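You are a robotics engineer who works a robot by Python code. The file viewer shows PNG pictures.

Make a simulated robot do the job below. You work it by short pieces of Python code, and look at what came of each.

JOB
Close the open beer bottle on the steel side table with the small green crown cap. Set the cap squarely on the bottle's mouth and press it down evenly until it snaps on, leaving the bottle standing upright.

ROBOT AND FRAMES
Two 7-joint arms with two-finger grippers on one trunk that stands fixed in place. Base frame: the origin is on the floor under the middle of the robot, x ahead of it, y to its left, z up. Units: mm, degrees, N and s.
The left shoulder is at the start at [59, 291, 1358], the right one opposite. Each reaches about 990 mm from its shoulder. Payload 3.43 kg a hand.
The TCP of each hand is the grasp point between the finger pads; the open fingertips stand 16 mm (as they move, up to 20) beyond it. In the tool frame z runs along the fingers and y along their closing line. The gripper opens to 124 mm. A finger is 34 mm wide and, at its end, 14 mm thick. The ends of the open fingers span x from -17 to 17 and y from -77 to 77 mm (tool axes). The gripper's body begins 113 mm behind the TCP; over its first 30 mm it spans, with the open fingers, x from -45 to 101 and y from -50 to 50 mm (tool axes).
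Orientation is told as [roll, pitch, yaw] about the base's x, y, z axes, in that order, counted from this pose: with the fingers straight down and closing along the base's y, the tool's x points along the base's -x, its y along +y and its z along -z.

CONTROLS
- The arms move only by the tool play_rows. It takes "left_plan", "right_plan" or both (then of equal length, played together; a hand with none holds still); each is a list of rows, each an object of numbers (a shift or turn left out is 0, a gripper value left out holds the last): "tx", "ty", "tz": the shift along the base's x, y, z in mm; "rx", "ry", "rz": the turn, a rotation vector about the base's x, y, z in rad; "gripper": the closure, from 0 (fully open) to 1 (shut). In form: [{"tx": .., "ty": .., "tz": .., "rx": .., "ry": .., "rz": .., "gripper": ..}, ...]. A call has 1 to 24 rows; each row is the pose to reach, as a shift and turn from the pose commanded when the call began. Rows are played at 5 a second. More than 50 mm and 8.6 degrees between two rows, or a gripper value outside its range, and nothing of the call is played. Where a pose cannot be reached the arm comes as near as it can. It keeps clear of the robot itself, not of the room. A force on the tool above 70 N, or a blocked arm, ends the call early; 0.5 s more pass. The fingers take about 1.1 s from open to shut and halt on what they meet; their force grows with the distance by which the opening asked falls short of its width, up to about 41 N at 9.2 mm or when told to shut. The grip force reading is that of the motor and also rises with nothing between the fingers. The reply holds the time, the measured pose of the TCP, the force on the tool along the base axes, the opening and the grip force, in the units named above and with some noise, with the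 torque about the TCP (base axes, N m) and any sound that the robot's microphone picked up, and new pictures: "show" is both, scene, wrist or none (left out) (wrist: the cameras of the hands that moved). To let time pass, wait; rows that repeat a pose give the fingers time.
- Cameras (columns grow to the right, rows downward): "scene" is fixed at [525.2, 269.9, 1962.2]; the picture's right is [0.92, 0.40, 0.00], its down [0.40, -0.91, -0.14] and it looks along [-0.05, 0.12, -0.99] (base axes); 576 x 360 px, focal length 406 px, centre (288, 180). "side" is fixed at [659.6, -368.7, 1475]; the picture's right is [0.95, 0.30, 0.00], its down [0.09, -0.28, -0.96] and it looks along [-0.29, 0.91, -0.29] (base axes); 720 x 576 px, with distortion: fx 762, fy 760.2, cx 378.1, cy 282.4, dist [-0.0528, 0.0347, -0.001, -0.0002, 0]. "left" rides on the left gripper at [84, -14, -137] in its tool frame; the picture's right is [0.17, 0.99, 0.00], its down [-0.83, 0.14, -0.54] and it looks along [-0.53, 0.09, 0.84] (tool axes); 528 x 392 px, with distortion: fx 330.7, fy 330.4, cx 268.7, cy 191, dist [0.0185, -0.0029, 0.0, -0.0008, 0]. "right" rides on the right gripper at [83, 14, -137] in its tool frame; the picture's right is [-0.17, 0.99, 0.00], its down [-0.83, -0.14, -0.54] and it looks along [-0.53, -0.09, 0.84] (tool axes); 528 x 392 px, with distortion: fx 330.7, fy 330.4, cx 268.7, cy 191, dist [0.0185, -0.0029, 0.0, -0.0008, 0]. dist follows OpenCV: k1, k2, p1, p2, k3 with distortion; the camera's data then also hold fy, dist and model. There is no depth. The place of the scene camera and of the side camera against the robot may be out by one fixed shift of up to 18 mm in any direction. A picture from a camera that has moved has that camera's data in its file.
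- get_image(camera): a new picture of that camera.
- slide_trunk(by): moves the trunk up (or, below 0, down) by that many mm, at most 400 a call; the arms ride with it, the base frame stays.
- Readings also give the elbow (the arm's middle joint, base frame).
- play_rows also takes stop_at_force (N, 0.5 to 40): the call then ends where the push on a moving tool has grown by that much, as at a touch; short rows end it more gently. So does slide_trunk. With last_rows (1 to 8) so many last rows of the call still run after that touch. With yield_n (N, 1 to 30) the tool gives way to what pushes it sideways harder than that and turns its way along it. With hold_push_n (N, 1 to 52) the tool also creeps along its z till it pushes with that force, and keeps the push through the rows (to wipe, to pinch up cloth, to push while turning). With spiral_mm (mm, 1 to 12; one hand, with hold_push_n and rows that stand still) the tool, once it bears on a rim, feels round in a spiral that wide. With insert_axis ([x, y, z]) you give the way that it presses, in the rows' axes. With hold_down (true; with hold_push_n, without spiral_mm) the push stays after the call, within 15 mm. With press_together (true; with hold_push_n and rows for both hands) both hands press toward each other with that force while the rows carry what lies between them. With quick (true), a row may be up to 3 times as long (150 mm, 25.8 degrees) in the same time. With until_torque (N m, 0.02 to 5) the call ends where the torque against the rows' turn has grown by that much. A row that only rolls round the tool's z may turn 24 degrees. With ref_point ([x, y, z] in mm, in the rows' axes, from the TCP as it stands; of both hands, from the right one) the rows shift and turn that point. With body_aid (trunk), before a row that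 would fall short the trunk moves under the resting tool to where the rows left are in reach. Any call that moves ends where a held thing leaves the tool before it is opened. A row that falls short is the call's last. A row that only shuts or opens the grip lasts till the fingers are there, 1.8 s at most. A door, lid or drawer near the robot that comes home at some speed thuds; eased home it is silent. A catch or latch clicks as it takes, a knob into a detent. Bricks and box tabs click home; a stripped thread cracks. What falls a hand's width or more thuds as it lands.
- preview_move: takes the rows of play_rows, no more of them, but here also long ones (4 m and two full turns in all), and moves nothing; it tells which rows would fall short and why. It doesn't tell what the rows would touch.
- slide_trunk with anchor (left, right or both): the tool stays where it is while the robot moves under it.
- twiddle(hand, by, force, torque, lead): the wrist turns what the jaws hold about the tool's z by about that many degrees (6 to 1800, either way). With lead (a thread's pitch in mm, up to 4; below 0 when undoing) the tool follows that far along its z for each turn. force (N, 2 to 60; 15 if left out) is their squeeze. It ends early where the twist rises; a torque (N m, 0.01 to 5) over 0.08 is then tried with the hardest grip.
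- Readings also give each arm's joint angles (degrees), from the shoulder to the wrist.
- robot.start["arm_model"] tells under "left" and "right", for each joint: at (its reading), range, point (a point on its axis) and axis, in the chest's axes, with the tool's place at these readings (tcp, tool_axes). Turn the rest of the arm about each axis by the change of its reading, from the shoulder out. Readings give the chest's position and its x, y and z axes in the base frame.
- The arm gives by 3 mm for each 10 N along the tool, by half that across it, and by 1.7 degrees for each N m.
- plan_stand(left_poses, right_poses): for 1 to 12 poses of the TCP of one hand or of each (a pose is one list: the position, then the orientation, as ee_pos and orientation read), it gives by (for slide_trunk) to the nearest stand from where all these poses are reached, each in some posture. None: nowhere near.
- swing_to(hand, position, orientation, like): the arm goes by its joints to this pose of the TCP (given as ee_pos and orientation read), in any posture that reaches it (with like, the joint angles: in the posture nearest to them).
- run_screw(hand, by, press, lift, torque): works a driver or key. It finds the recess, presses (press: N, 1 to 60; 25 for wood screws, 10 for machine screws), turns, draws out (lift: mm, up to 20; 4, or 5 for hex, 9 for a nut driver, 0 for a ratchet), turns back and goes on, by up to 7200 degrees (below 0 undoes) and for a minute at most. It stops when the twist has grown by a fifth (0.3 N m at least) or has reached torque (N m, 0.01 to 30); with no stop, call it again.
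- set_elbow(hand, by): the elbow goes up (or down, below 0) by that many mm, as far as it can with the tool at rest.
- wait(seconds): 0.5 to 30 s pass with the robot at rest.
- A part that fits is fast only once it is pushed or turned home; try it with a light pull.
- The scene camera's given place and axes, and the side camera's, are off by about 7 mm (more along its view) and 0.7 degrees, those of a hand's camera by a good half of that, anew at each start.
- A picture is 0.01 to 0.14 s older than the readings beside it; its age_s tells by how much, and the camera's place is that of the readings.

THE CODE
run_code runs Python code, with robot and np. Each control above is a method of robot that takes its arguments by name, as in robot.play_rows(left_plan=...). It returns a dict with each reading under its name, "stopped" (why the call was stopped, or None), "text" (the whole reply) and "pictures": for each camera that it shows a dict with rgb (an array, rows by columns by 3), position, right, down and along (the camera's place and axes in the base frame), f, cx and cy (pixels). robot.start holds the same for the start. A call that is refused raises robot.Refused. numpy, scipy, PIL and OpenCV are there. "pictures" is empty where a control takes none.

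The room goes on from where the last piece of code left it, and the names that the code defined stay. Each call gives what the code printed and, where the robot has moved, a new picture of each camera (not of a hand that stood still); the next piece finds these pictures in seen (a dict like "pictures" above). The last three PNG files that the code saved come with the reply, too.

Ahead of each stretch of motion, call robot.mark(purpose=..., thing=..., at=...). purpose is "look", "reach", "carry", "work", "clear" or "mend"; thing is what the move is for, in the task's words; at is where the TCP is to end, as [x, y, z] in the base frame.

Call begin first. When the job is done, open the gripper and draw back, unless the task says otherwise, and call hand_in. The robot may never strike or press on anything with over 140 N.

Request:
begin()

```text
The code runs in /workdir/runs/start0.
clock: 0.0
left_ee_pos: [357.2, 528.5, 1288.9]
left_orientation: [0.0, 0.0, 0.0]
left_contact_force: [0.1, 0.1, 0.2]
left_ft_torque: [0.0, -0.02, -0.04]
left_grip_width: 124.0
left_grasp_force: 0.1
left_joint angles: [25.8, 128.1, 10.3, 117.3, -82.8, 40.1, 122.1]
left_elbow: [73.9, 588.9, 1601.1]
right_ee_pos: [352.7, 41.6, 1332.5]
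right_orientation: [0.0, 0.0, 0.0]
right_contact_force: [0.2, 0.2, -1.4]
right_ft_torque: [0.04, -0.04, -0.01]
right_grip_width: 123.9
right_grasp_force: 0.1
right_joint angles: [167.2, -0.7, -97.5, 102.3, -65.5, 51.9, -159.0]
right_elbow: [278.4, -258.3, 1671.2]
trunk travel left (down, up): [-508.0, 83.0]
chest position: [40.8, -0.4, 1366.0]
chest axes: [[0.9291, 0.0, -0.3699], [0.0, 1.0, 0.0], [0.3699, 0.0, 0.9291]]
at 0 s; pictures: scene, right, left, side
```

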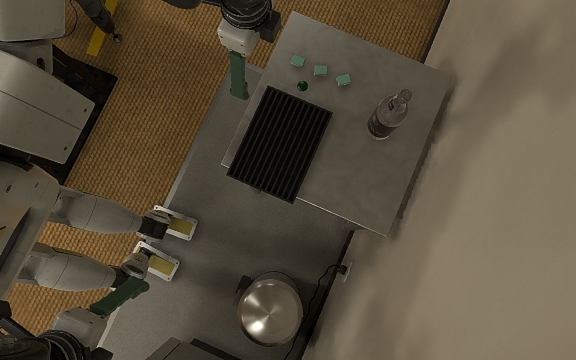

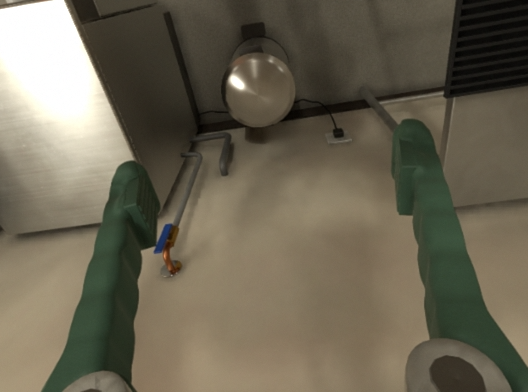

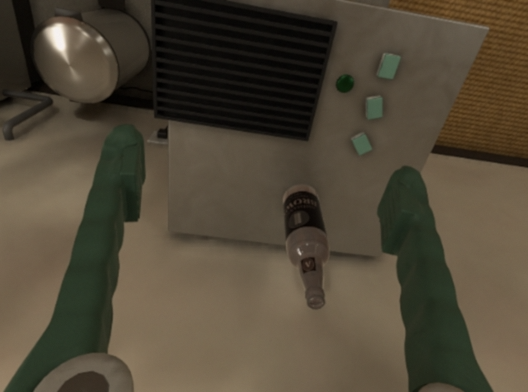

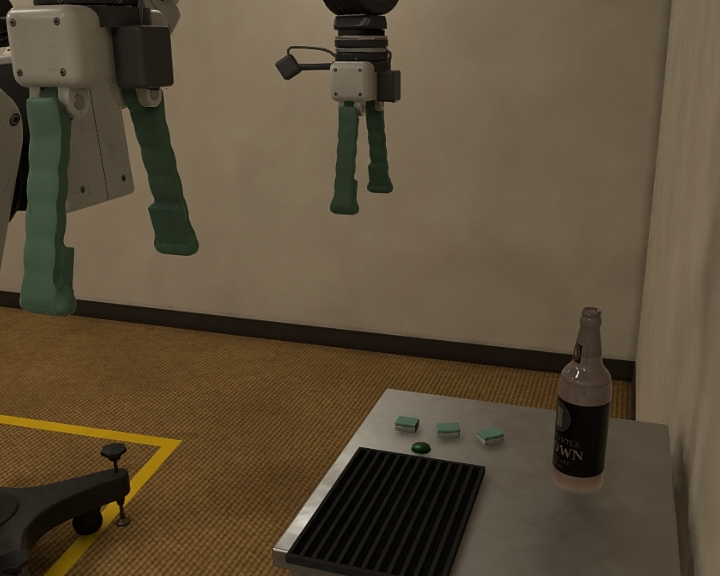

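```python
from PIL import Image
import cv2
S=robot.start
print(S.keys())
for k,p in S['pictures'].items():
    print(k,{a:b for a,b in p.items() if a!='rgb'})
print(S['arm_model'])
def crop(p,c,r,name,s=8):
    im=Image.fromarray(p['rgb']).crop((c[0]-r[0],c[1]-r[1],c[0]+r[0],c[1]+r[1])).resize((2*r[0]*s,2*r[1]*s),Image.BICUBIC)
    im.save(name)
P=S['pictures']
crop(P['side'],(500,410),(130,115),'a.png',4)
crop(P['scene'],(350,100),(80,60),'b.png',7)
crop(P['left'],(340,180),(80,140),'c.png',4)
```

```text
dict_keys(['stopped', 'text', 'clock', 'left_ee_pos', 'left_orientation', 'left_contact_force', 'left_ft_torque', 'left_grip_width', 'left_grasp_force', 'left_joint angles', 'left_elbow', 'right_ee_pos', 'right_orientation', 'right_contact_force', 'right_ft_torque', 'right_grip_width', 'right_grasp_force', 'right_joint angles', 'right_elbow', 'trunk travel left (down, up)', 'chest position', 'chest axes', 'pictures', 'arm_model'])
scene {'position': array([ 525.2,  269.9, 1962.2]), 'right': array([0.9152, 0.403 , 0.    ]), 'down': array([ 0.3993, -0.9068, -0.1353]), 'along': array([-0.0545,  0.1238, -0.9908]), 'f': 405.7, 'cx': 288.0, 'cy': 180.0, 'age_s': 0.098}
right {'position': array([ 267.5,   54.4, 1468.8]), 'right': array([ 1.661e-01,  9.861e-01, -1.000e-04]), 'down': array([ 0.8295, -0.1397,  0.5407]), 'along': array([ 0.5333, -0.0899, -0.8412]), 'f': 330.7, 'cx': 268.7, 'cy': 191.0, 'fy': 330.4, 'dist': array([ 0.0185, -0.0029,  0.    , -0.0008,  0.    ]), 'model': 'radial', 'age_s': 0.103}
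left {'position': array([ 273.7,  513.9, 1425.8]), 'right': array([-1.648e-01,  9.864e-01,  4.000e-04]), 'down': array([0.8306, 0.1386, 0.5394]), 'along': array([ 0.532 ,  0.0892, -0.8421]), 'f': 330.7, 'cx': 268.7, 'cy': 191.0, 'fy': 330.4, 'dist': array([ 0.0185, -0.0029,  0.    , -0.0008,  0.    ]), 'model': 'radial', 'age_s': 0.111}
side {'position': array([ 659.6, -368.7, 1475. ]), 'right': array([0.9528, 0.3035, 0.    ]), 'down': array([ 0.0889, -0.279 , -0.9562]), 'along': array([-0.2902,  0.9111, -0.2929]), 'f': 762.0, 'cx': 378.1, 'cy': 282.4, 'fy': 760.2, 'dist': array([-0.0528,  0.0347, -0.001 , -0.0002,  0.    ]), 'model': 'radial', 'age_s': 0.105}
{'left': {'at': [25.77, 128.12, 10.31, 117.32, -82.79, 40.05, 122.13], 'range': [[-66.0, 170.0], [-23.0, 147.0], [-147.0, 147.0], [2.0, 144.0], [-84.0, 84.0], [-115.0, 115.0], [-172.0, 172.0]], 'point': [[20.0, 216.1, 0.0], [20.0, 291.0, 0.0], [-11.0, 381.8, 64.2], [-56.8, 590.1, 231.7], [183.1, 484.7, 321.0], [231.3, 528.5, 274.1], [251.7, 528.5, 223.0]], 'axis': [[0.0, -1.0, 0.0], [0.9006, 0.0, 0.4347], [0.2684, -0.7867, -0.556], [0.4976, 0.6074, -0.6193], [-0.1401, -0.6483, -0.7484], [-0.7868, 0.5318, -0.3133], [-0.37, 0.0, 0.929]], 'slides': [False, False, False, False, False, False, False], 'tcp': [322.0, 528.5, 46.5], 'tool_axes': [[-0.929, -0.0001, -0.37], [-0.0001, 1.0, -0.0001], [0.37, 0.0, -0.929]]}, 'right': {'at': [167.24, -0.67, -97.51, 102.25, -65.46, 51.93, -158.96], 'range': [[-66.0, 170.0], [-23.0, 147.0], [-147.0, 147.0], [2.0, 144.0], [-84.0, 84.0], [-115.0, 115.0], [-172.0, 172.0]], 'point': [[20.0, -216.0, 0.0], [20.0, -291.0, 0.0], [45.5, -289.6, 112.6], [109.0, -254.7, 374.0], [137.4, 18.1, 336.6], [210.6, 40.8, 312.6], [231.0, 40.8, 261.5]], 'axis': [[0.0, -1.0, 0.0], [0.9753, 0.0, -0.2208],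 [0.2208, 0.0116, 0.9752], [-0.9673, 0.1307, 0.2175], [0.2423, 0.2218, 0.9445], [-0.3334, 0.9333, -0.1336], [0.371, -0.0004, -0.9286]], 'slides': [False, False, False, False, False, False, False], 'tcp': [301.5, 40.7, 85.0], 'tool_axes': [[-0.9286, -0.0002, -0.371], [0.0, 1.0, -0.0005], [0.371, -0.0004, -0.9286]]}}
at 0 s; pictures: a.png, b.png, c.png
```

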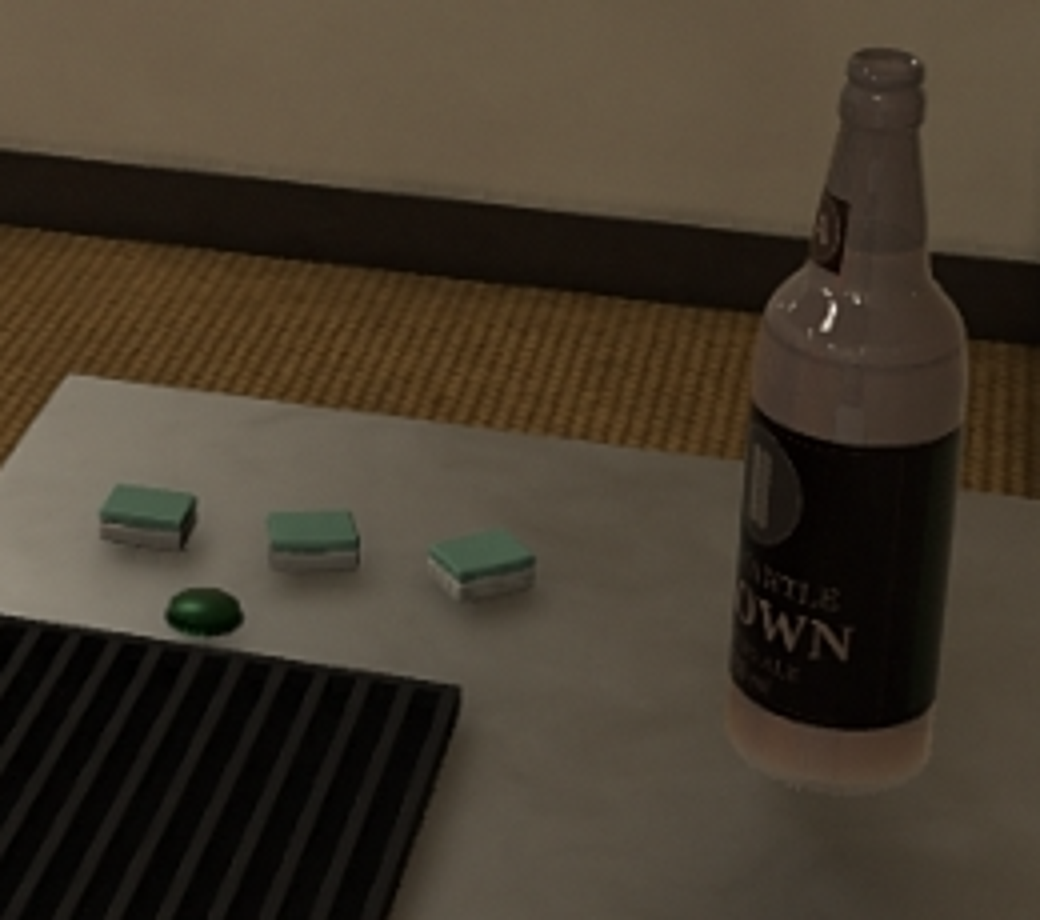

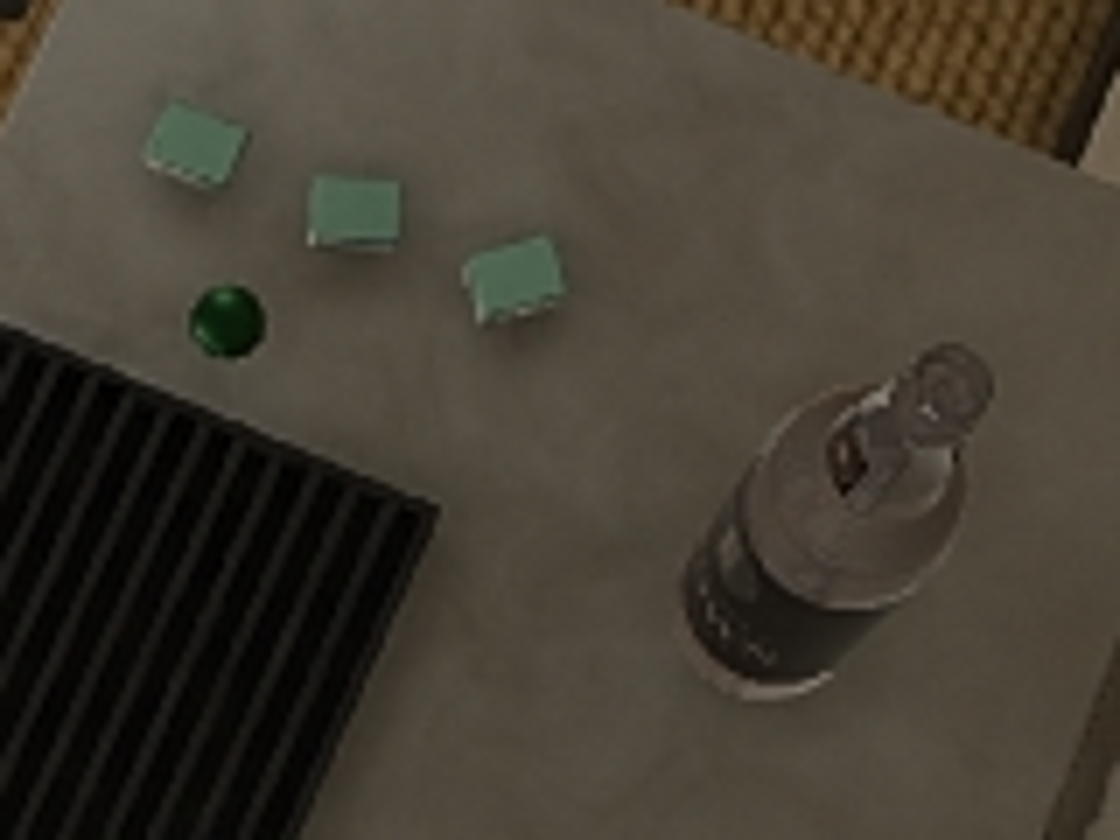

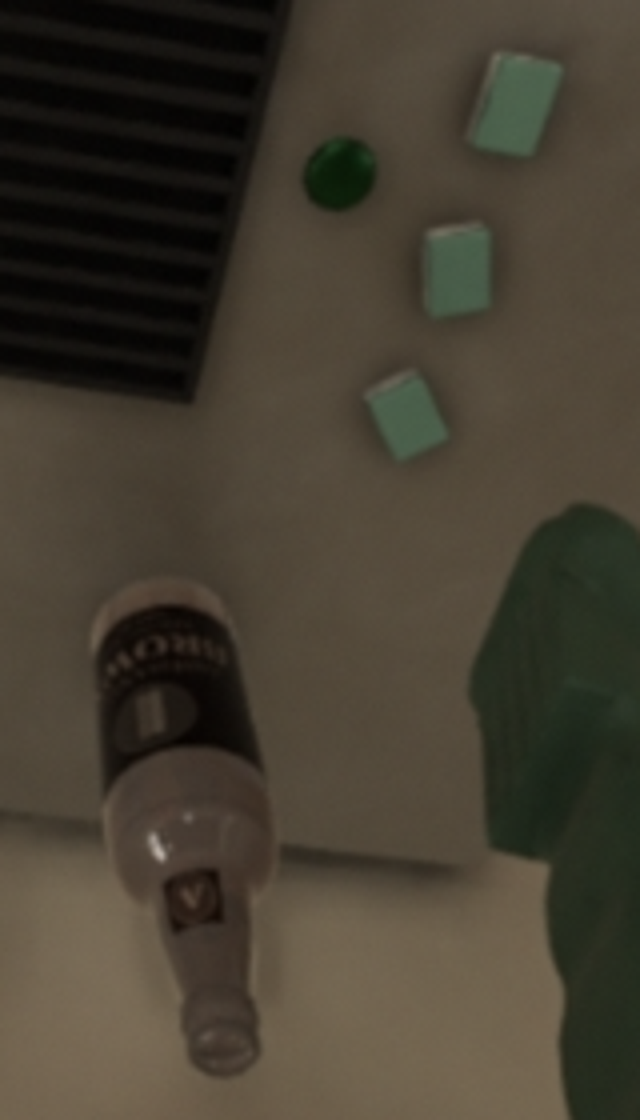

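```python
from scipy.spatial.transform import Rotation as Rot
from scipy.optimize import least_squares
np.set_printoptions(precision=2,suppress=True)
def Kmat(p): return np.array([[p['f'],0,p['cx']],[0,p.get('fy',p['f']),p['cy']],[0,0,1.]])
def ray(p,uv):
    d=p.get('dist',np.zeros(5))
    x=cv2.undistortPoints(np.array([[uv]],float),Kmat(p),np.array(d,float))[0,0]
    v=x[0]*p['right']+x[1]*p['down']+p['along']
    return np.array(p['position']),v/np.linalg.norm(v)
def proj(p,X):
    X=np.atleast_2d(np.array(X,float))
    R=np.array([p['right'],p['down'],p['along']])
    c=(X-p['position'])@R.T
    uv,_=cv2.projectPoints(c,np.zeros(3),np.zeros(3),Kmat(p),np.array(p.get('dist',np.zeros(5)),float))
    return uv[:,0,:].squeeze()
def tri(obs):
    A=np.zeros((3,3));b=np.zeros(3)
    for p,uv in obs:
        o,v=ray(p,uv);M=np.eye(3)-np.outer(v,v);A+=M;b+=M@o
    X=np.linalg.solve(A,b)
    return X,[proj(p,X)-uv for p,uv in obs]
def onz(p,uv,z):
    o,v=ray(p,uv);return o+v*(z-o[2])/v[2]
pts={
'cap':dict(side=(421.25,447.75),scene=(302.4,85.9),left=(345,83.5)),
'mouth':dict(side=(591.5,309.3),scene=(406.4,94.6),left=(316,302.5)),
'b1':dict(side=(370+149/4,295+505/4),scene=(270+197/7,40+142/7),left=(260+520/4,40+105/4)),
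'b2':dict(side=(370+312/4,295+528/4),scene=(270+356/7,40+210/7),left=(260+458/4,40+274/4)),
'b3':dict(side=(370+482/4,295+553/4),scene=(270+516/7,40+275/7),left=(260+409/4,40+420/4)),
'matc':dict(side=(370+460/4,295+687/4),scene=(270+440/7,40+507/7),left=(260+194/4,40+404/4)),
'tabFL':dict(side=(387.5,389),scene=(293,11.5),left=(488,28.5)),
}
for n,o in pts.items():
    print(n,tri([(P[k],np.array(v)) for k,v in o.items()]))
    for pair in (('side','scene'),('side','left'),('scene','left')):
        print('   ',pair,tri([(P[k],np.array(o[k])) for k in pair])[0])
```

```text
cap (array([397.42, 662.87, 877.15]), [array([-2.8,  0.4]), array([0.46, 0.61]), array([1.05, 1.9 ])])
    ('side', 'scene') [398.48 664.52 877.31]
    ('side', 'left') [398.42 662.12 876.98]
    ('scene', 'left') [395.23 661.9  877.78]
mouth (array([ 635.68,  641.96, 1132.94]), [array([-3.79,  4.7 ]), array([-0.2 ,  0.15]), array([1.62, 6.42])])
    ('side', 'scene') [ 637.57  639.46 1140.39]
    ('side', 'left') [ 635.42  641.52 1133.01]
    ('scene', 'left') [ 637.14  644.04 1122.49]
b1 (array([358.26, 721.64, 888.32]), [array([-2.57,  0.39]), array([0.38, 0.77]), array([1.38, 2.04])])
    ('side', 'scene') [359.14 723.94 888.19]
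    ('side', 'left') [359.26 720.29 888.47]
    ('scene', 'left') [356.22 720.98 887.97]
b2 (array([426.9 , 720.93, 888.41]), [array([-2.69,  0.71]), array([0.25, 0.76]), array([1.41, 2.22])])
    ('side', 'scene') [428.12 722.99 888.92]
    ('side', 'left') [427.67 719.5  888.58]
    ('scene', 'left') [425.   721.09 885.63]
b3 (array([495.37, 722.76, 886.42]), [array([-3.13,  1.1 ]), array([0.33, 0.69]), array([1.3 , 2.39])])
    ('side', 'scene') [496.92 724.17 887.91]
    ('side', 'left') [496.21 721.68 886.4 ]
    ('scene', 'left') [493.49 723.14 882.54]
matc (array([504.51, 625.85, 882.33]), [array([-2.99,  0.92]), array([0.44, 0.29]), array([0.64, 1.9 ])])
    ('side', 'scene') [505.96 626.05 884.07]
    ('side', 'left') [505.32 625.81 882.01]
    ('scene', 'left') [502.72 625.66 879.75]
tabFL (array([284.97, 852.02, 878.16]), [array([-2.02,  0.44]), array([0.16, 1.52]), array([3.15, 2.  ])])
    ('side', 'scene') [284.75 857.35 876.78]
    ('side', 'left') [286.61 846.8  880.34]
    ('scene', 'left') [282.45 855.52 870.52]
at 0 s; pictures: none, as the robot has not moved
```

```python
p0=np.array(S['left_ee_pos'])
def row(d,rv=(0,0,0),g=None):
    r=dict(tx=float(d[0]),ty=float(d[1]),tz=float(d[2]),rx=float(rv[0]),ry=float(rv[1]),rz=float(rv[2]))
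    if g is not None: r['gripper']=float(g)
    return r
for yaw in (90,-90,60,-60):
    rv=(0,0,np.radians(yaw))
    plan=[row(np.array(t)-p0,rv) for t in ([397,663,970],[397,663,892],[420,660,1100],[540,650,1200],[636,642,1190],[636,642,1145])]
    r=robot.preview_move(left_plan=plan)
    print(yaw,r['text'])
# table corners / wall
for uv in [(293,11.5),(451,74),(388,236),(221,164)]:
    print(onz(P['scene'],uv,874))
for uv in [(268,86),(333,112),(293,204),(227,174)]:
    print('mat',onz(P['scene'],uv,883))
def avg(cam,n=8):
    ps=[robot.get_image(camera=cam)['pictures'][cam] for i in range(n)]
    p=dict(ps[-1]);p['rgbf']=np.mean([q['rgb'].astype(float) for q in ps],0);p['rgb']=p['rgbf'].round().astype(np.uint8)
    for k in('position','right','down','along'): p[k]=np.mean([q[k] for q in ps],0)
    return p
A0={c:avg(c) for c in('left','side','scene','right')}
def crop(p,c,r,name,s=8,gain=1.0,marks=()):
    c=[int(round(x)) for x in c]
    a=p.get('rgbf',p['rgb'].astype(float))
    a=np.clip(255*(a*gain/255)**0.8,0,255).astype(np.uint8)
    im=Image.fromarray(a).crop((c[0]-r[0],c[1]-r[1],c[0]+r[0],c[1]+r[1])).resize((2*r[0]*s,2*r[1]*s),Image.BICUBIC)
    im=np.array(im)
    for m in marks:
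        for uv in np.atleast_2d(m):
            cv2.circle(im,(int(round((uv[0]-c[0]+r[0])*s)),int(round((uv[1]-c[1]+r[1])*s))),1,(255,0,0),-1)
    Image.fromarray(im).save(name)
    print(name,'origin',c[0]-r[0],c[1]-r[1],'scale',s)
crop(A0['side'],(421,447),(25,20),'a.png',16,1.6)
crop(A0['side'],(591,322),(25,25),'b.png',16,1.6)
crop(A0['side'],(362,160),(50,65),'c.png',8,1.6)
```

```text
90 left hand would fall short: row 1, 2, 3, 4, 5, 6 (row 1: joint 5, 7 at its end (1 is at the shoulder); short by 101.0 mm and 27.0 degrees; another posture of the arm reaches the last pose; with body_aid the robot looks for a place from which the rows are in reach)
-90 left hand would fall short: row 5 (row 5: joint 2 at its end (1 is at the shoulder); short by 16.0 mm and 0.0 degrees; another posture of the arm reaches the last pose; with body_aid the robot looks for a place from which the rows are in reach)
60 left hand would fall short: row 5 (row 5: joint 2 at its end (1 is at the shoulder); short by 17.0 mm and 0.0 degrees; another posture of the arm reaches the last pose; with body_aid the robot looks for a place from which the rows are in reach)
-60 left hand would fall short: row 5 (row 5: joint 2 at its end (1 is at the shoulder); short by 17.0 mm and 0.0 degrees; another posture of the arm reaches the last pose; with body_aid the robot looks for a place from which the rows are in reach)
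[281.78 858.35 874.  ]
[763.1  865.16 874.  ]
[769.04 375.51 874.  ]
[280.73 372.6  874.  ]
mat [309.09 623.13 883.  ]
mat [503.   627.16 883.  ]
mat [504.02 351.07 883.  ]
mat [309.08 353.52 883.  ]
a.png origin 396 427 scale 16
b.png origin 566 297 scale 16
c.png origin 312 95 scale 8
at 0 s; pictures: scene, side, a.png, b.png, c.png
```

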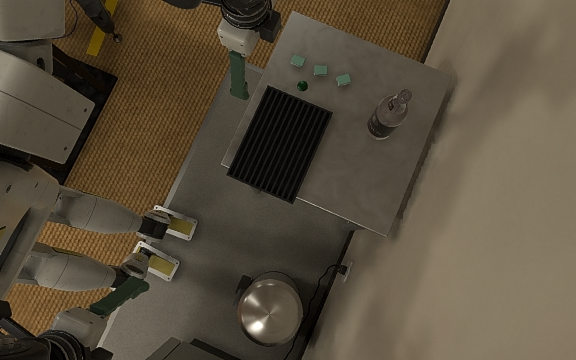

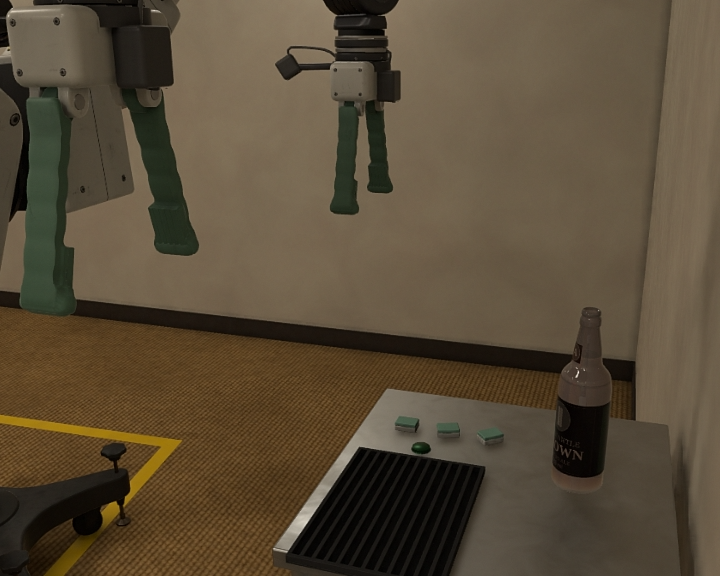

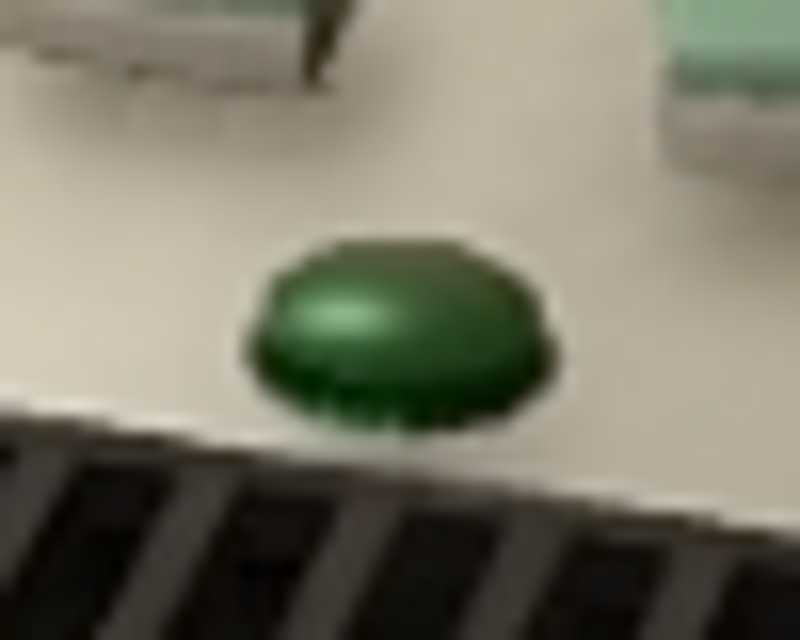

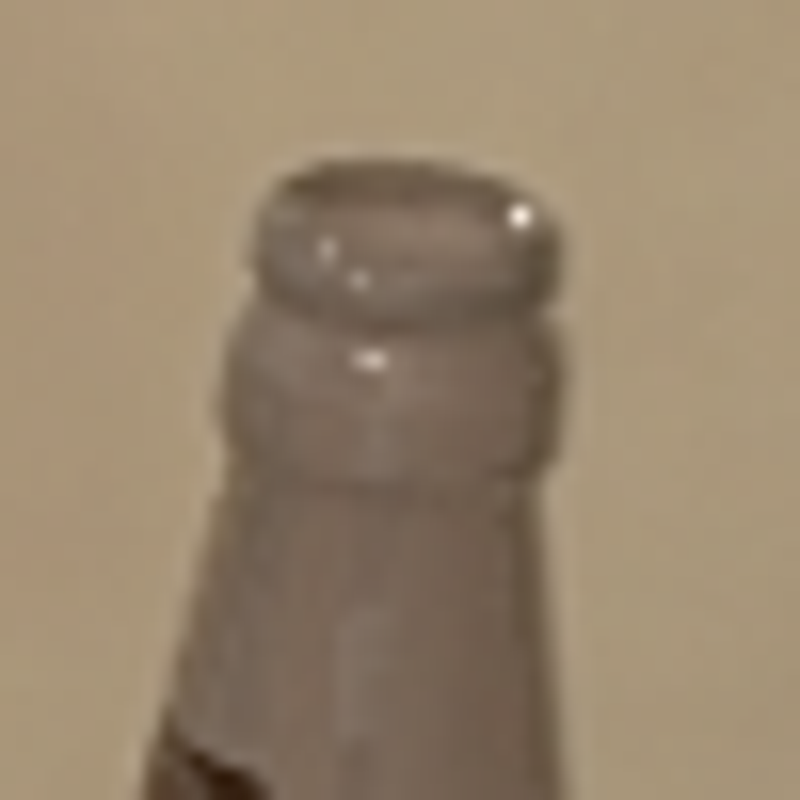

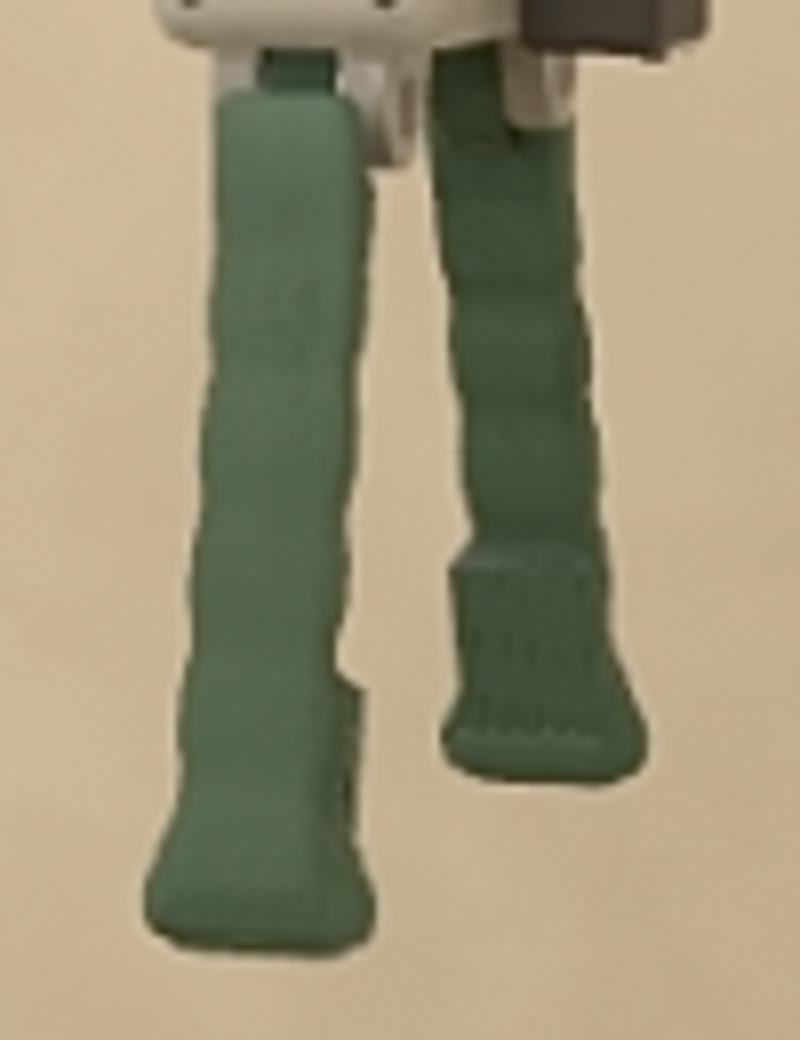

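```python
AM=S['arm_model']['left']
q0=np.array(AM['at']);rng=np.array(AM['range'])
Cp=np.array(S['chest position']);Ca=np.array(S['chest axes'])
def fk(q,Cp=Cp,Ca=Ca):
    R=np.eye(3);t=np.zeros(3);js=[]
    for i in range(7):
        p=np.array(AM['point'][i]);a=np.array(AM['axis'][i]);a/=np.linalg.norm(a)
        js.append(R@p+t)
        Ri=Rot.from_rotvec(a*np.radians(q[i]-q0[i])).as_matrix()
        t=t+R@(p-Ri@p);R=R@Ri
    tcp=R@np.array(AM['tcp'])+t
    T=R@np.array(AM['tool_axes']).T
    return Cp+Ca.T@tcp,Ca.T@T,[Cp+Ca.T@j for j in js]
print(fk(q0))
R0=np.diag([-1.,1,-1])
def Rof(o): return Rot.from_euler('xyz',o,degrees=True).as_matrix()@R0
def ik(pos,o,qi,w=0.02):
    Rt=Rof(o)
    def f(q):
        p,R,_=fk(q)
        return np.r_[p-pos,300*Rot.from_matrix(R@Rt.T).as_rotvec(),w*(q-qi)]
    s=least_squares(f,np.clip(qi,rng[:,0]+.1,rng[:,1]-.1),bounds=(rng[:,0],rng[:,1]))
    return s.x,np.linalg.norm(s.fun[:6])
rs=np.random.RandomState(0)
for pos in ([397,663,892],[636,642,1175]):
    sol=[]
    for i in range(25):
        qi=q0+rs.randn(7)*40*(i>0); 
        q,e=ik(np.array(pos),[0,0,-90],qi)
        if e<1: sol.append(np.r_[q,fk(q)[2][3],np.min(np.minimum(q-rng[:,0],rng[:,1]-q))])
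    sol=np.array(sol);print(pos);print(sol[np.argsort(sol[:,9])].round(0))
```

```text
(array([ 357.17,  528.1 , 1290.1 ]), array([[-1., -0.,  0.],
       [-0.,  1.,  0.],
       [-0., -0., -1.]]), [array([  59.38,  215.7 , 1358.6 ]), array([  59.38,  290.6 , 1358.6 ]), array([  54.33,  381.4 , 1429.72]), array([  73.73,  589.7 , 1602.28]), array([ 329.66,  484.3 , 1596.51]), array([ 357.09,  528.1 , 1535.11]), array([ 357.14,  528.1 , 1480.09])])
[397, 663, 892]
[[  39.   73.  -22.   84.  -84.  -15.   -1.  124.  656. 1251.    0.]
 [  39.   73.  -22.   84.  -84.  -15.   -1.  124.  656. 1251.    0.]
 [  39.   73.  -22.   84.  -84.  -15.   -1.  124.  656. 1251.    0.]
 [  39.   73.  -22.   84.  -84.  -15.   -1.  124.  656. 1251.    0.]
 [  39.   73.  -22.   84.  -84.  -15.   -1.  124.  656. 1251.    0.]
 [  42.   75.  -28.   85.  -82.  -13.   -0.  125.  658. 1262.    2.]
 [  43.   76.  -30.   85.  -81.  -12.    0.  126.  660. 1266.    3.]
 [  45.   76.  -33.   85.  -80.  -12.    1.  126.  660. 1270.    4.]
 [  46.   77.  -34.   85.  -79.  -11.    1.  127.  661. 1272.    5.]
 [  53.   79.  -45.   86.  -76.   -9.    2.  130.  663. 1286.    8.]
 [  55.   79.  -47.   86.  -76.   -8.    2.  130.  664. 1289.    8.]
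 [ -46.  103.   33.   90.  -54.    5.   13.  168.  661. 1374.   20.]
 [ -37.  109.   15.   92.  -46.    9.   17.  188.  652. 1402.   29.]
 [ -33.  116.    2.   93.  -34.   12.   24.  218.  635. 1432.   31.]
 [ -33.  116.    2.   93.  -34.   12.   24.  218.  635. 1432.   31.]
 [ -33.  117.    1.   93.  -33.   13.   24.  220.  634. 1433.   30.]
 [ -33.  118.   -1.   93.  -31.   13.   25.  225.  630. 1438.   29.]
 [ -33.  119.   -3.   93.  -29.   14.   26.  231.  627. 1442.   28.]
 [ -33.  123.   -8.   94.  -22.   15.   30.  248.  614. 1452.   24.]
 [ -34.  127.  -12.   94.  -16.   16.   34.  266.  600. 1460.   20.]
 [ -35.  130.  -15.   94.  -11.   16.   36.  278.  591. 1464.   17.]
 [ -42.  142.  -28.   94.   11.   16.   48.  335.  539. 1465.    5.]
 [ -40.  140.  -26.   95.    7.   16.   46.  325.  549. 1467.    7.]
 [ -37.  135.  -20.   95.   -3.   17.   40.  299.  572. 1468.   12.]]
[636, 642, 1175]
Traceback (most recent call last):
  File "code4", line 32, in <module>
    sol=np.array(sol);print(pos);print(sol[np.argsort(sol[:,9])].round(0))
                                                      ~~~^^^^^
IndexError: too many indices for array: array is 1-dimensional, but 2 were indexed
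at 0 s; pictures: none, as the robot has not moved
```

```python
for z in (1140,1150,1160,1175,1190):
    best=min([ik(np.array([636,642,z]),[0,0,-90],q0+rs.randn(7)*30) for i in range(4)],key=lambda x:x[1])
    print(z,best)
for poses in ([[397,663,892,0,0,-90],[636,642,1145,0,0,-90]],[[397,663,892,0,0,-90],[636,642,1175,0,0,-90]],[[397,663,892,0,0,-90],[660,655,1190,0,0,-90]],[[397,663,892,0,0,-90],[690,675,1190,0,0,-90]],[[397,663,892,0,0,-90],[720,690,1190,0,0,-90]]):
    print(poses[-1],robot.plan_stand(left_poses=poses))
```

```text
1140 (array([-39.67, 146.74,  13.1 ,  47.01, -55.81,  56.65,  15.25]), np.float64(0.041833766330766645))
1150 (array([-40.07, 147.  ,  14.74,  44.6 , -60.2 ,  56.98,  11.34]), np.float64(0.3904102442468307))
1160 (array([-40.45, 147.  ,  17.13,  42.19, -65.21,  56.42,   6.91]), np.float64(2.012552512134683))
1175 (array([-39.12, 147.  ,  17.56,  42.04, -67.5 ,  56.22,   5.09]), np.float64(5.020100675616348))
1190 (array([-37.83, 147.  ,  18.06,  41.85, -69.79,  55.93,   3.29]), np.float64(8.25982697450271))
[636, 642, 1145, 0, 0, -90] {'stopped': None, 'text': 'by: 0.0', 'by': 0.0, 'pictures': {}}
[636, 642, 1175, 0, 0, -90] {'stopped': None, 'text': 'by: 0.0', 'by': 0.0, 'pictures': {}}
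[660, 655, 1190, 0, 0, -90] {'stopped': None, 'text': 'by: -100.0', 'by': -100.0, 'pictures': {}}
[690, 675, 1190, 0, 0, -90] {'stopped': None, 'text': 'by: None', 'by': None, 'pictures': {}}
[720, 690, 1190, 0, 0, -90] {'stopped': None, 'text': 'by: None', 'by': None, 'pictures': {}}
at 0 s; pictures: scene, side
```

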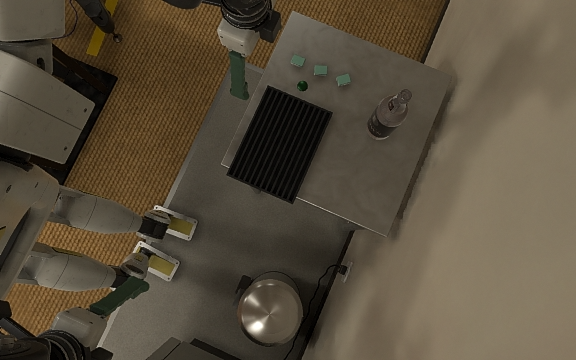

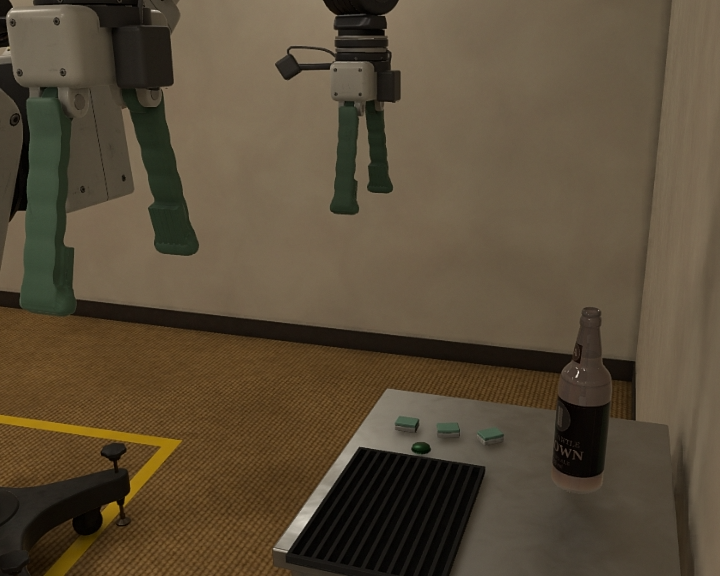

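```python
def allsol(pos,o,n=40):
    sol=[]
    for i in range(n):
        qi=rng[:,0]+rs.rand(7)*(rng[:,1]-rng[:,0])
        q,e=ik(np.array(pos),o,qi,w=0.005)
        if e<0.5: sol.append(np.r_[q,fk(q)[2][3],np.min(np.minimum(q-rng[:,0],rng[:,1]-q))])
    sol=np.array(sol)
    if len(sol): print(pos,o);print(sol[np.argsort(sol[:,0])].round(0))
    else: print('none',pos,o)
    return sol
s1=allsol([636,642,1175],[0,0,-90])
s2=allsol([397,663,892],[0,0,-90],25)
```

```text
[636, 642, 1175] [0, 0, -90]
[[ -63.  142.   12.    2.   81.  105.  134.  368.  522. 1357.    0.]
 [ 113.   26.  -25.    3.   81. -115.  163.  411.  445. 1397.    0.]
 [ 114.   25.  -24.    2.   81. -114.  164.  411.  444. 1400.    0.]
 [ 114.   25.  -24.    2.   81. -114.  164.  411.  444. 1400.    0.]
 [ 114.   25.  -24.    2.   81. -114.  164.  411.  444. 1400.    0.]
 [ 114.   37.   22.    2.  -81. -114.  -46.  357.  533. 1400.    0.]
 [ 114.   37.   22.    2.  -81. -114.  -46.  357.  533. 1400.    0.]
 [ 114.   37.   22.    2.  -81. -114.  -46.  357.  533. 1400.    0.]
 [ 114.   37.   22.    2.  -81. -114.  -46.  357.  533. 1400.    0.]
 [ 136.   27.  138.   35.   71.   61.  117.  372.  485. 1474.    9.]
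 [ 144.   24.  145.   52.   42.   63.   91.  365.  462. 1521.    2.]
 [ 145.   24.  147.   53.   38.   63.   88.  363.  462. 1524.    0.]
 [ 145.   24.  147.   53.   37.   63.   87.  363.  461. 1525.    0.]]
[397, 663, 892] [0, 0, -90]
[[ -45.  147.  -33.   94.   20.   15.   53.  357.  516. 1456.    0.]
 [ -34.  126.  -11.   94.  -18.   15.   32.  260.  605. 1458.   21.]
 [ -33.  123.   -7.   94.  -23.   15.   30.  247.  615. 1451.   24.]
 [ -33.  120.   -3.   94.  -28.   14.   27.  234.  624. 1444.   27.]
 [  58.   79.  -52.   86.  -75.   -8.    3.  132.  664. 1294.    9.]
 [  60.   80.  -54.   87.  -74.   -7.    3.  132.  664. 1296.   10.]
 [  67.   80.  -63.   87.  -72.   -6.    4.  135.  665. 1304.   12.]
 [  77.   81.  -75.   87.  -70.   -4.    5.  138.  666. 1313.   14.]
 [  96.   10.   97.   84.   84.  -15.   85.  416.  390. 1251.    0.]
 [ 105.   12.  109.   87.   72.   -6.   80.  425.  403. 1305.   12.]
 [ 116.   80. -123.   89.  -61.    1.    9.  153.  665. 1349.   23.]
 [ 125.   79. -135.   90.  -59.    3.   11.  159.  664. 1359.   12.]]
at 0 s; pictures: none, as the robot has not moved
```

```python
u=np.array([577,351,0.]);u/=np.linalg.norm(u)
for z in (1150,1180):
  for d in (0,10,20,30,40,50,60):
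    p=np.array([636,642,z])+u*d
    print(z,d,robot.plan_stand(left_poses=[list(map(float,p))+[0,0,-90]])['by'])
for z in (1150,1160,1170,1180):
    rv=(0,0,np.radians(-90))
    plan=[row(np.array(t)-p0,rv) for t in ([397,663,970],[397,663,892],[420,660,1100],[540,650,1190],[636,642,z])]
    print(z,robot.preview_move(left_plan=plan))
```

```text
1150 0 -100.0
1150 10 -100.0
1150 20 -100.0
1150 30 -100.0
1150 40 None
1150 50 None
1150 60 None
1180 0 0.0
1180 10 0.0
1180 20 0.0
1180 30 -100.0
1180 40 None
1180 50 None
1180 60 None
1150 {'stopped': None, 'text': 'every row is in reach', 'every row is in reach': '', 'pictures': {}}
1160 {'stopped': None, 'text': 'left hand would fall short: row 5 (row 5: joint 2 at its end (1 is at the shoulder); short by 6.0 mm and 0.0 degrees; another posture of the arm reaches the last pose; with body_aid the robot looks for a place from which the rows are in reach)', 'left hand would fall short': 'row 5 (row 5: joint 2 at its end (1 is at the shoulder); short by 6.0 mm and 0.0 degrees; another posture of the arm reaches the last pose; with body_aid the robot looks for a place from which the rows are in reach)', 'pictures': {}}
1170 {'stopped': None, 'text': 'left hand would fall short: row 5 (row 5: joint 2 at its end (1 is at the shoulder); short by 9.0 mm and 0.0 degrees; another posture of the arm reaches the last pose; with body_aid the robot looks for a place from which the rows are in reach)', 'left hand would fall short': 'row 5 (row 5: joint 2 at its end (1 is at the shoulder); short by 9.0 mm and 0.0 degrees; another posture of the arm reaches the last pose; with body_aid the robot looks for a place from which the rows are in reach)', 'pictures': {}}
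1180 {'stopped': None, 'text': 'left hand would fall short: row 5 (row 5: joint 2 at its end (1 is at the shoulder); short by 12.0 mm and 0.0 degrees; another posture of the arm reaches the last pose; with body_aid the robot looks for a place from which the rows are in reach)', 'left hand would fall short': 'row 5 (row 5: joint 2 at its end (1 is at the shoulder); short by 12.0 mm and 0.0 degrees; another posture of the arm reaches the last pose; with body_aid the robot looks for a place from which the rows are in reach)', 'pictures': {}}
at 0 s; pictures: scene, side
```

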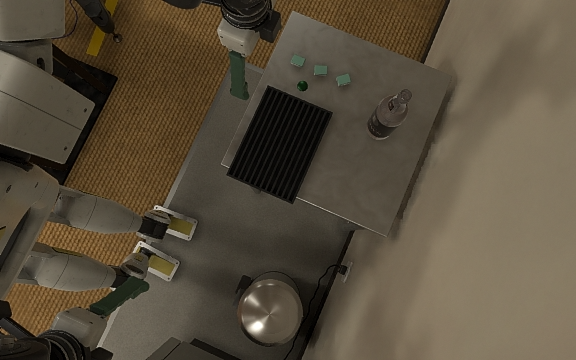

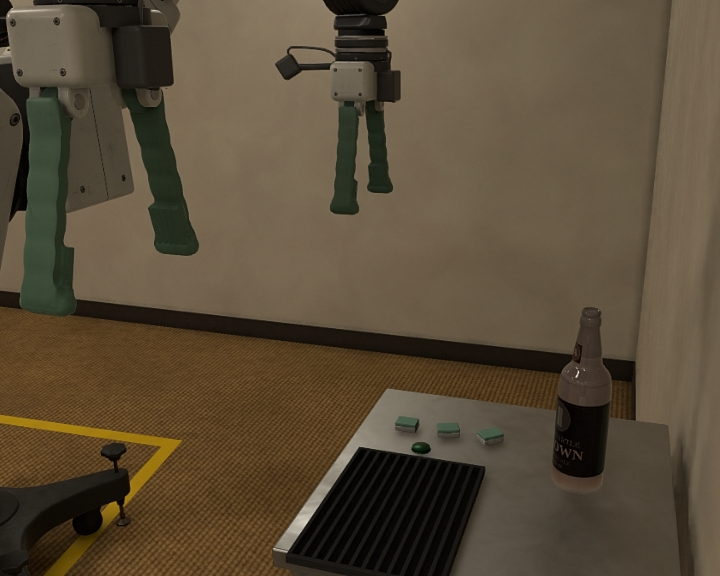

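```python
robot.mark(purpose="reach",thing="green crown cap",at=[397,663,892])
r=robot.slide_trunk(by=-100)
print(r['text'])
Cp=np.array(r['chest position']);Ca=np.array(r['chest axes'])
fk.__defaults__=(Cp,Ca)
print(fk(np.array(r['left_joint angles']))[0])
A1={c:avg(c,6) for c in('left','side','scene')}
last=r
```

```text
clock: 1.8
left_ee_pos: [356.9, 528.3, 1190.9]
left_orientation: [0.0, -0.1, 0.0]
left_contact_force: [-0.1, -0.1, -0.3]
left_ft_torque: [-0.03, 0.02, -0.01]
left_grip_width: 124.0
left_grasp_force: 0.1
left_joint angles: [40.6, 128.5, 7.0, 120.6, -83.7, 41.5, 121.9]
left_elbow: [72.0, 587.2, 1495.3]
right_ee_pos: [353.1, 39.6, 1232.9]
right_orientation: [-0.1, -0.1, 0.0]
right_contact_force: [-0.1, -0.2, -0.4]
right_ft_torque: [0.0, 0.0, 0.0]
right_grip_width: 123.9
right_grasp_force: 0.1
right_joint angles: [169.3, -0.8, -85.3, 103.0, -79.3, 48.0, -159.4]
right_elbow: [333.6, -255.9, 1542.6]
trunk travel left (down, up): [-408.0, 183.0]
chest position: [67.4, -0.1, 1260.8]
chest axes: [[0.8627, 0.0001, -0.5058], [0.0, 1.0, 0.0002], [0.5058, -0.0001, 0.8627]]
[ 357.48  528.04 1189.67]
at 2 s; pictures: scene, right, left, side
```

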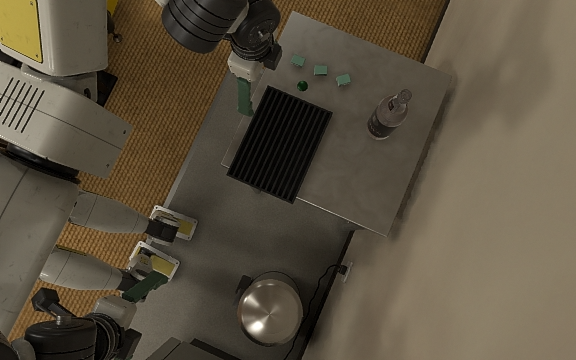

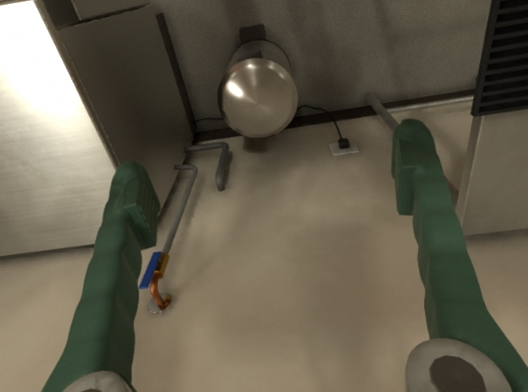

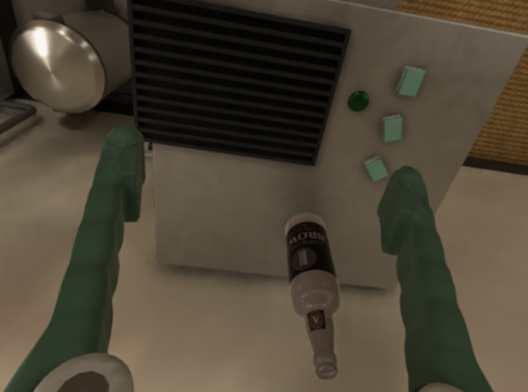

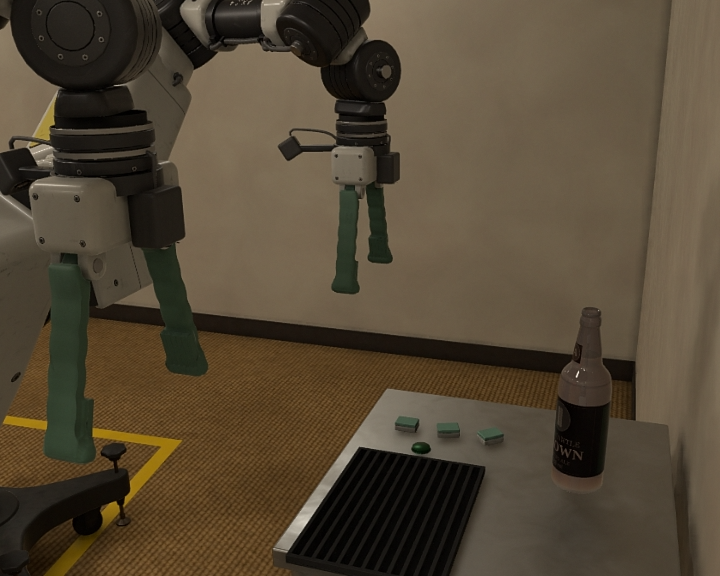

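```python
p0=np.array(last['left_ee_pos'])
for yaw in (-90,-70,70):
  for z in (1140,1150,1160,1170,1180):
    rv=(0,0,np.radians(yaw))
    plan=[row(np.array(t)-p0,rv) for t in ([397,663,970],[397,663,892],[420,660,1100],[540,650,1180],[636,642,z])]
    print(yaw,z,robot.preview_move(left_plan=plan)['text'])
s1=allsol([636,642,1170],[0,0,-90])
s2=allsol([397,663,892],[0,0,-90],25)
```

```text
-90 1140 left hand would fall short: row 5 (row 5: joint 2, 5 at its end (1 is at the shoulder); short by 20.0 mm and 0.0 degrees; another posture of the arm reaches the last pose; with body_aid the robot looks for a place from which the rows are in reach)
-90 1150 left hand would fall short: row 5 (row 5: joint 2, 5 at its end (1 is at the shoulder); short by 27.0 mm and 0.0 degrees; another posture of the arm reaches the last pose; with body_aid the robot looks for a place from which the rows are in reach)
-90 1160 left hand would fall short: row 5 (row 5: joint 2, 5 at its end (1 is at the shoulder); short by 33.0 mm and 0.0 degrees; another posture of the arm reaches the last pose; with body_aid the robot looks for a place from which the rows are in reach)
-90 1170 left hand would fall short: row 5 (row 5: joint 2, 5 at its end (1 is at the shoulder); short by 36.0 mm and 0.0 degrees; another posture of the arm reaches the last pose; with body_aid the robot looks for a place from which the rows are in reach)
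-90 1180 left hand would fall short: row 5 (row 5: joint 2, 5 at its end (1 is at the shoulder); short by 38.0 mm and 0.0 degrees; another posture of the arm reaches the last pose; with body_aid the robot looks for a place from which the rows are in reach)
-70 1140 left hand would fall short: row 5 (row 5: joint 2, 5 at its end (1 is at the shoulder); short by 21.0 mm and 0.0 degrees; another posture of the arm reaches the last pose; with body_aid the robot looks for a place from which the rows are in reach)
-70 1150 left hand would fall short: row 5 (row 5: joint 2, 5 at its end (1 is at the shoulder); short by 27.0 mm and 0.0 degrees; another posture of the arm reaches the last pose; with body_aid the robot looks for a place from which the rows are in reach)
-70 1160 left hand would fall short: row 5 (row 5: joint 2, 5 at its end (1 is at the shoulder); short by 32.0 mm and 0.0 degrees; another posture of the arm reaches the last pose; with body_aid the robot looks for a place from which the rows are in reach)
-70 1170 left hand would fall short: row 5 (row 5: joint 2, 5 at its end (1 is at the shoulder); short by 36.0 mm and 0.0 degrees; another posture of the arm reaches the last pose; with body_aid the robot looks for a place from which the rows are in reach)
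-70 1180 left hand would fall short: row 5 (row 5: joint 2, 5 at its end (1 is at the shoulder); short by 37.0 mm and 0.0 degrees; another posture of the arm reaches the last pose; with body_aid the robot looks for a place from which the rows are in reach)
70 1140 left hand would fall short: row 5 (row 5: joint 2, 5 at its end (1 is at the shoulder); short by 21.0 mm and 0.0 degrees; another posture of the arm reaches the last pose; with body_aid the robot looks for a place from which the rows are in reach)
70 1150 left hand would fall short: row 5 (row 5: joint 2, 5 at its end (1 is at the shoulder); short by 27.0 mm and 0.0 degrees; another posture of the arm reaches the last pose; with body_aid the robot looks for a place from which the rows are in reach)
70 1160 left hand would fall short: row 5 (row 5: joint 2, 5 at its end (1 is at the shoulder); short by 32.0 mm and 0.0 degrees; another posture of the arm reaches the last pose; with body_aid the robot looks for a place from which the rows are in reach)
70 1170 left hand would fall short: row 5 (row 5: joint 2, 5 at its end (1 is at the shoulder); short by 36.0 mm and 0.0 degrees; another posture of the arm reaches the last pose; with body_aid the robot looks for a place from which the rows are in reach)
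70 1180 left hand would fall short: row 5 (row 5: joint 2, 5 at its end (1 is at the shoulder); short by 37.0 mm and 0.0 degrees; another posture of the arm reaches the last pose; with body_aid the robot looks for a place from which the rows are in reach)
[636, 642, 1170] [0, 0, -90]
[[ -33.  142.   -4.   20.   84.  103.  137.  368.  530. 1360.    0.]
 [ -29.  145.  -19.   25.   82.   90.  133.  365.  522. 1383.    2.]
 [ -27.  147.  -27.   29.   80.   83.  129.  364.  513. 1398.    0.]
 [ -27.  147.  -27.   29.   80.   83.  129.  364.  513. 1398.    0.]
 [ -27.  147.  -27.   29.   80.   83.  129.  364.  513. 1398.    0.]
 [ 158.   28.  143.   39.   70.   74.  116.  364.  488. 1431.    4.]
 [ 165.   23.  147.   56.   31.   73.   82.  350.  456. 1478.    0.]
 [ 165.   23.  147.   56.   31.   73.   82.  350.  456. 1478.    0.]
 [ 165.   23.  147.   56.   31.   73.   82.  350.  456. 1478.    0.]
 [ 165.   23.  147.   56.   31.   73.   82.  350.  456. 1478.    0.]]
[397, 663, 892] [0, 0, -90]
[[ -42.   91.   66.   98.  -83.   -1.    9.  122.  675. 1249.    1.]
 [ -15.  147.  -40.  106.   10.   21.   44.  323.  518. 1453.    0.]
 [ -10.  142.  -35.  106.   -1.   21.   40.  292.  543. 1456.    5.]
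 [   5.  121.  -19.  104.  -38.   17.   24.  193.  625. 1410.   26.]
 [  13.  106.   -8.  102.  -62.   10.   15.  145.  663. 1337.   22.]
 [ 112.   89.  -87.   98.  -84.   -1.    9.  122.  675. 1247.    0.]
 [ 112.   89.  -88.   98.  -84.   -1.    9.  122.  675. 1247.    0.]
 [ 112.   89.  -88.   98.  -84.   -1.    9.  122.  675. 1247.    0.]
 [ 114.   89.  -90.   98.  -84.   -1.    9.  122.  675. 1247.    0.]
 [ 120.   11.   96.   98.   84.   -1.   71.  457.  394. 1246.    0.]
 [ 135.   14.  111.  101.   63.    9.   65.  442.  413. 1333.   21.]
 [ 135.   14.  111.  101.   63.    9.   65.  442.  413. 1333.   21.]
 [ 138.   15.  114.  102.   59.   11.   64.  436.  419. 1348.   25.]
 [ 143.   17.  118.  103.   52.   13.   61.  424.  430. 1372.   27.]
 [ 150.   21.  125.  104.   40.   17.   56.  399.  452. 1406.   20.]
 [ 170.   38.  145.  106.   -0.   21.   40.  294.  542. 1456.    0.]]
at 2 s; pictures: scene, side
```

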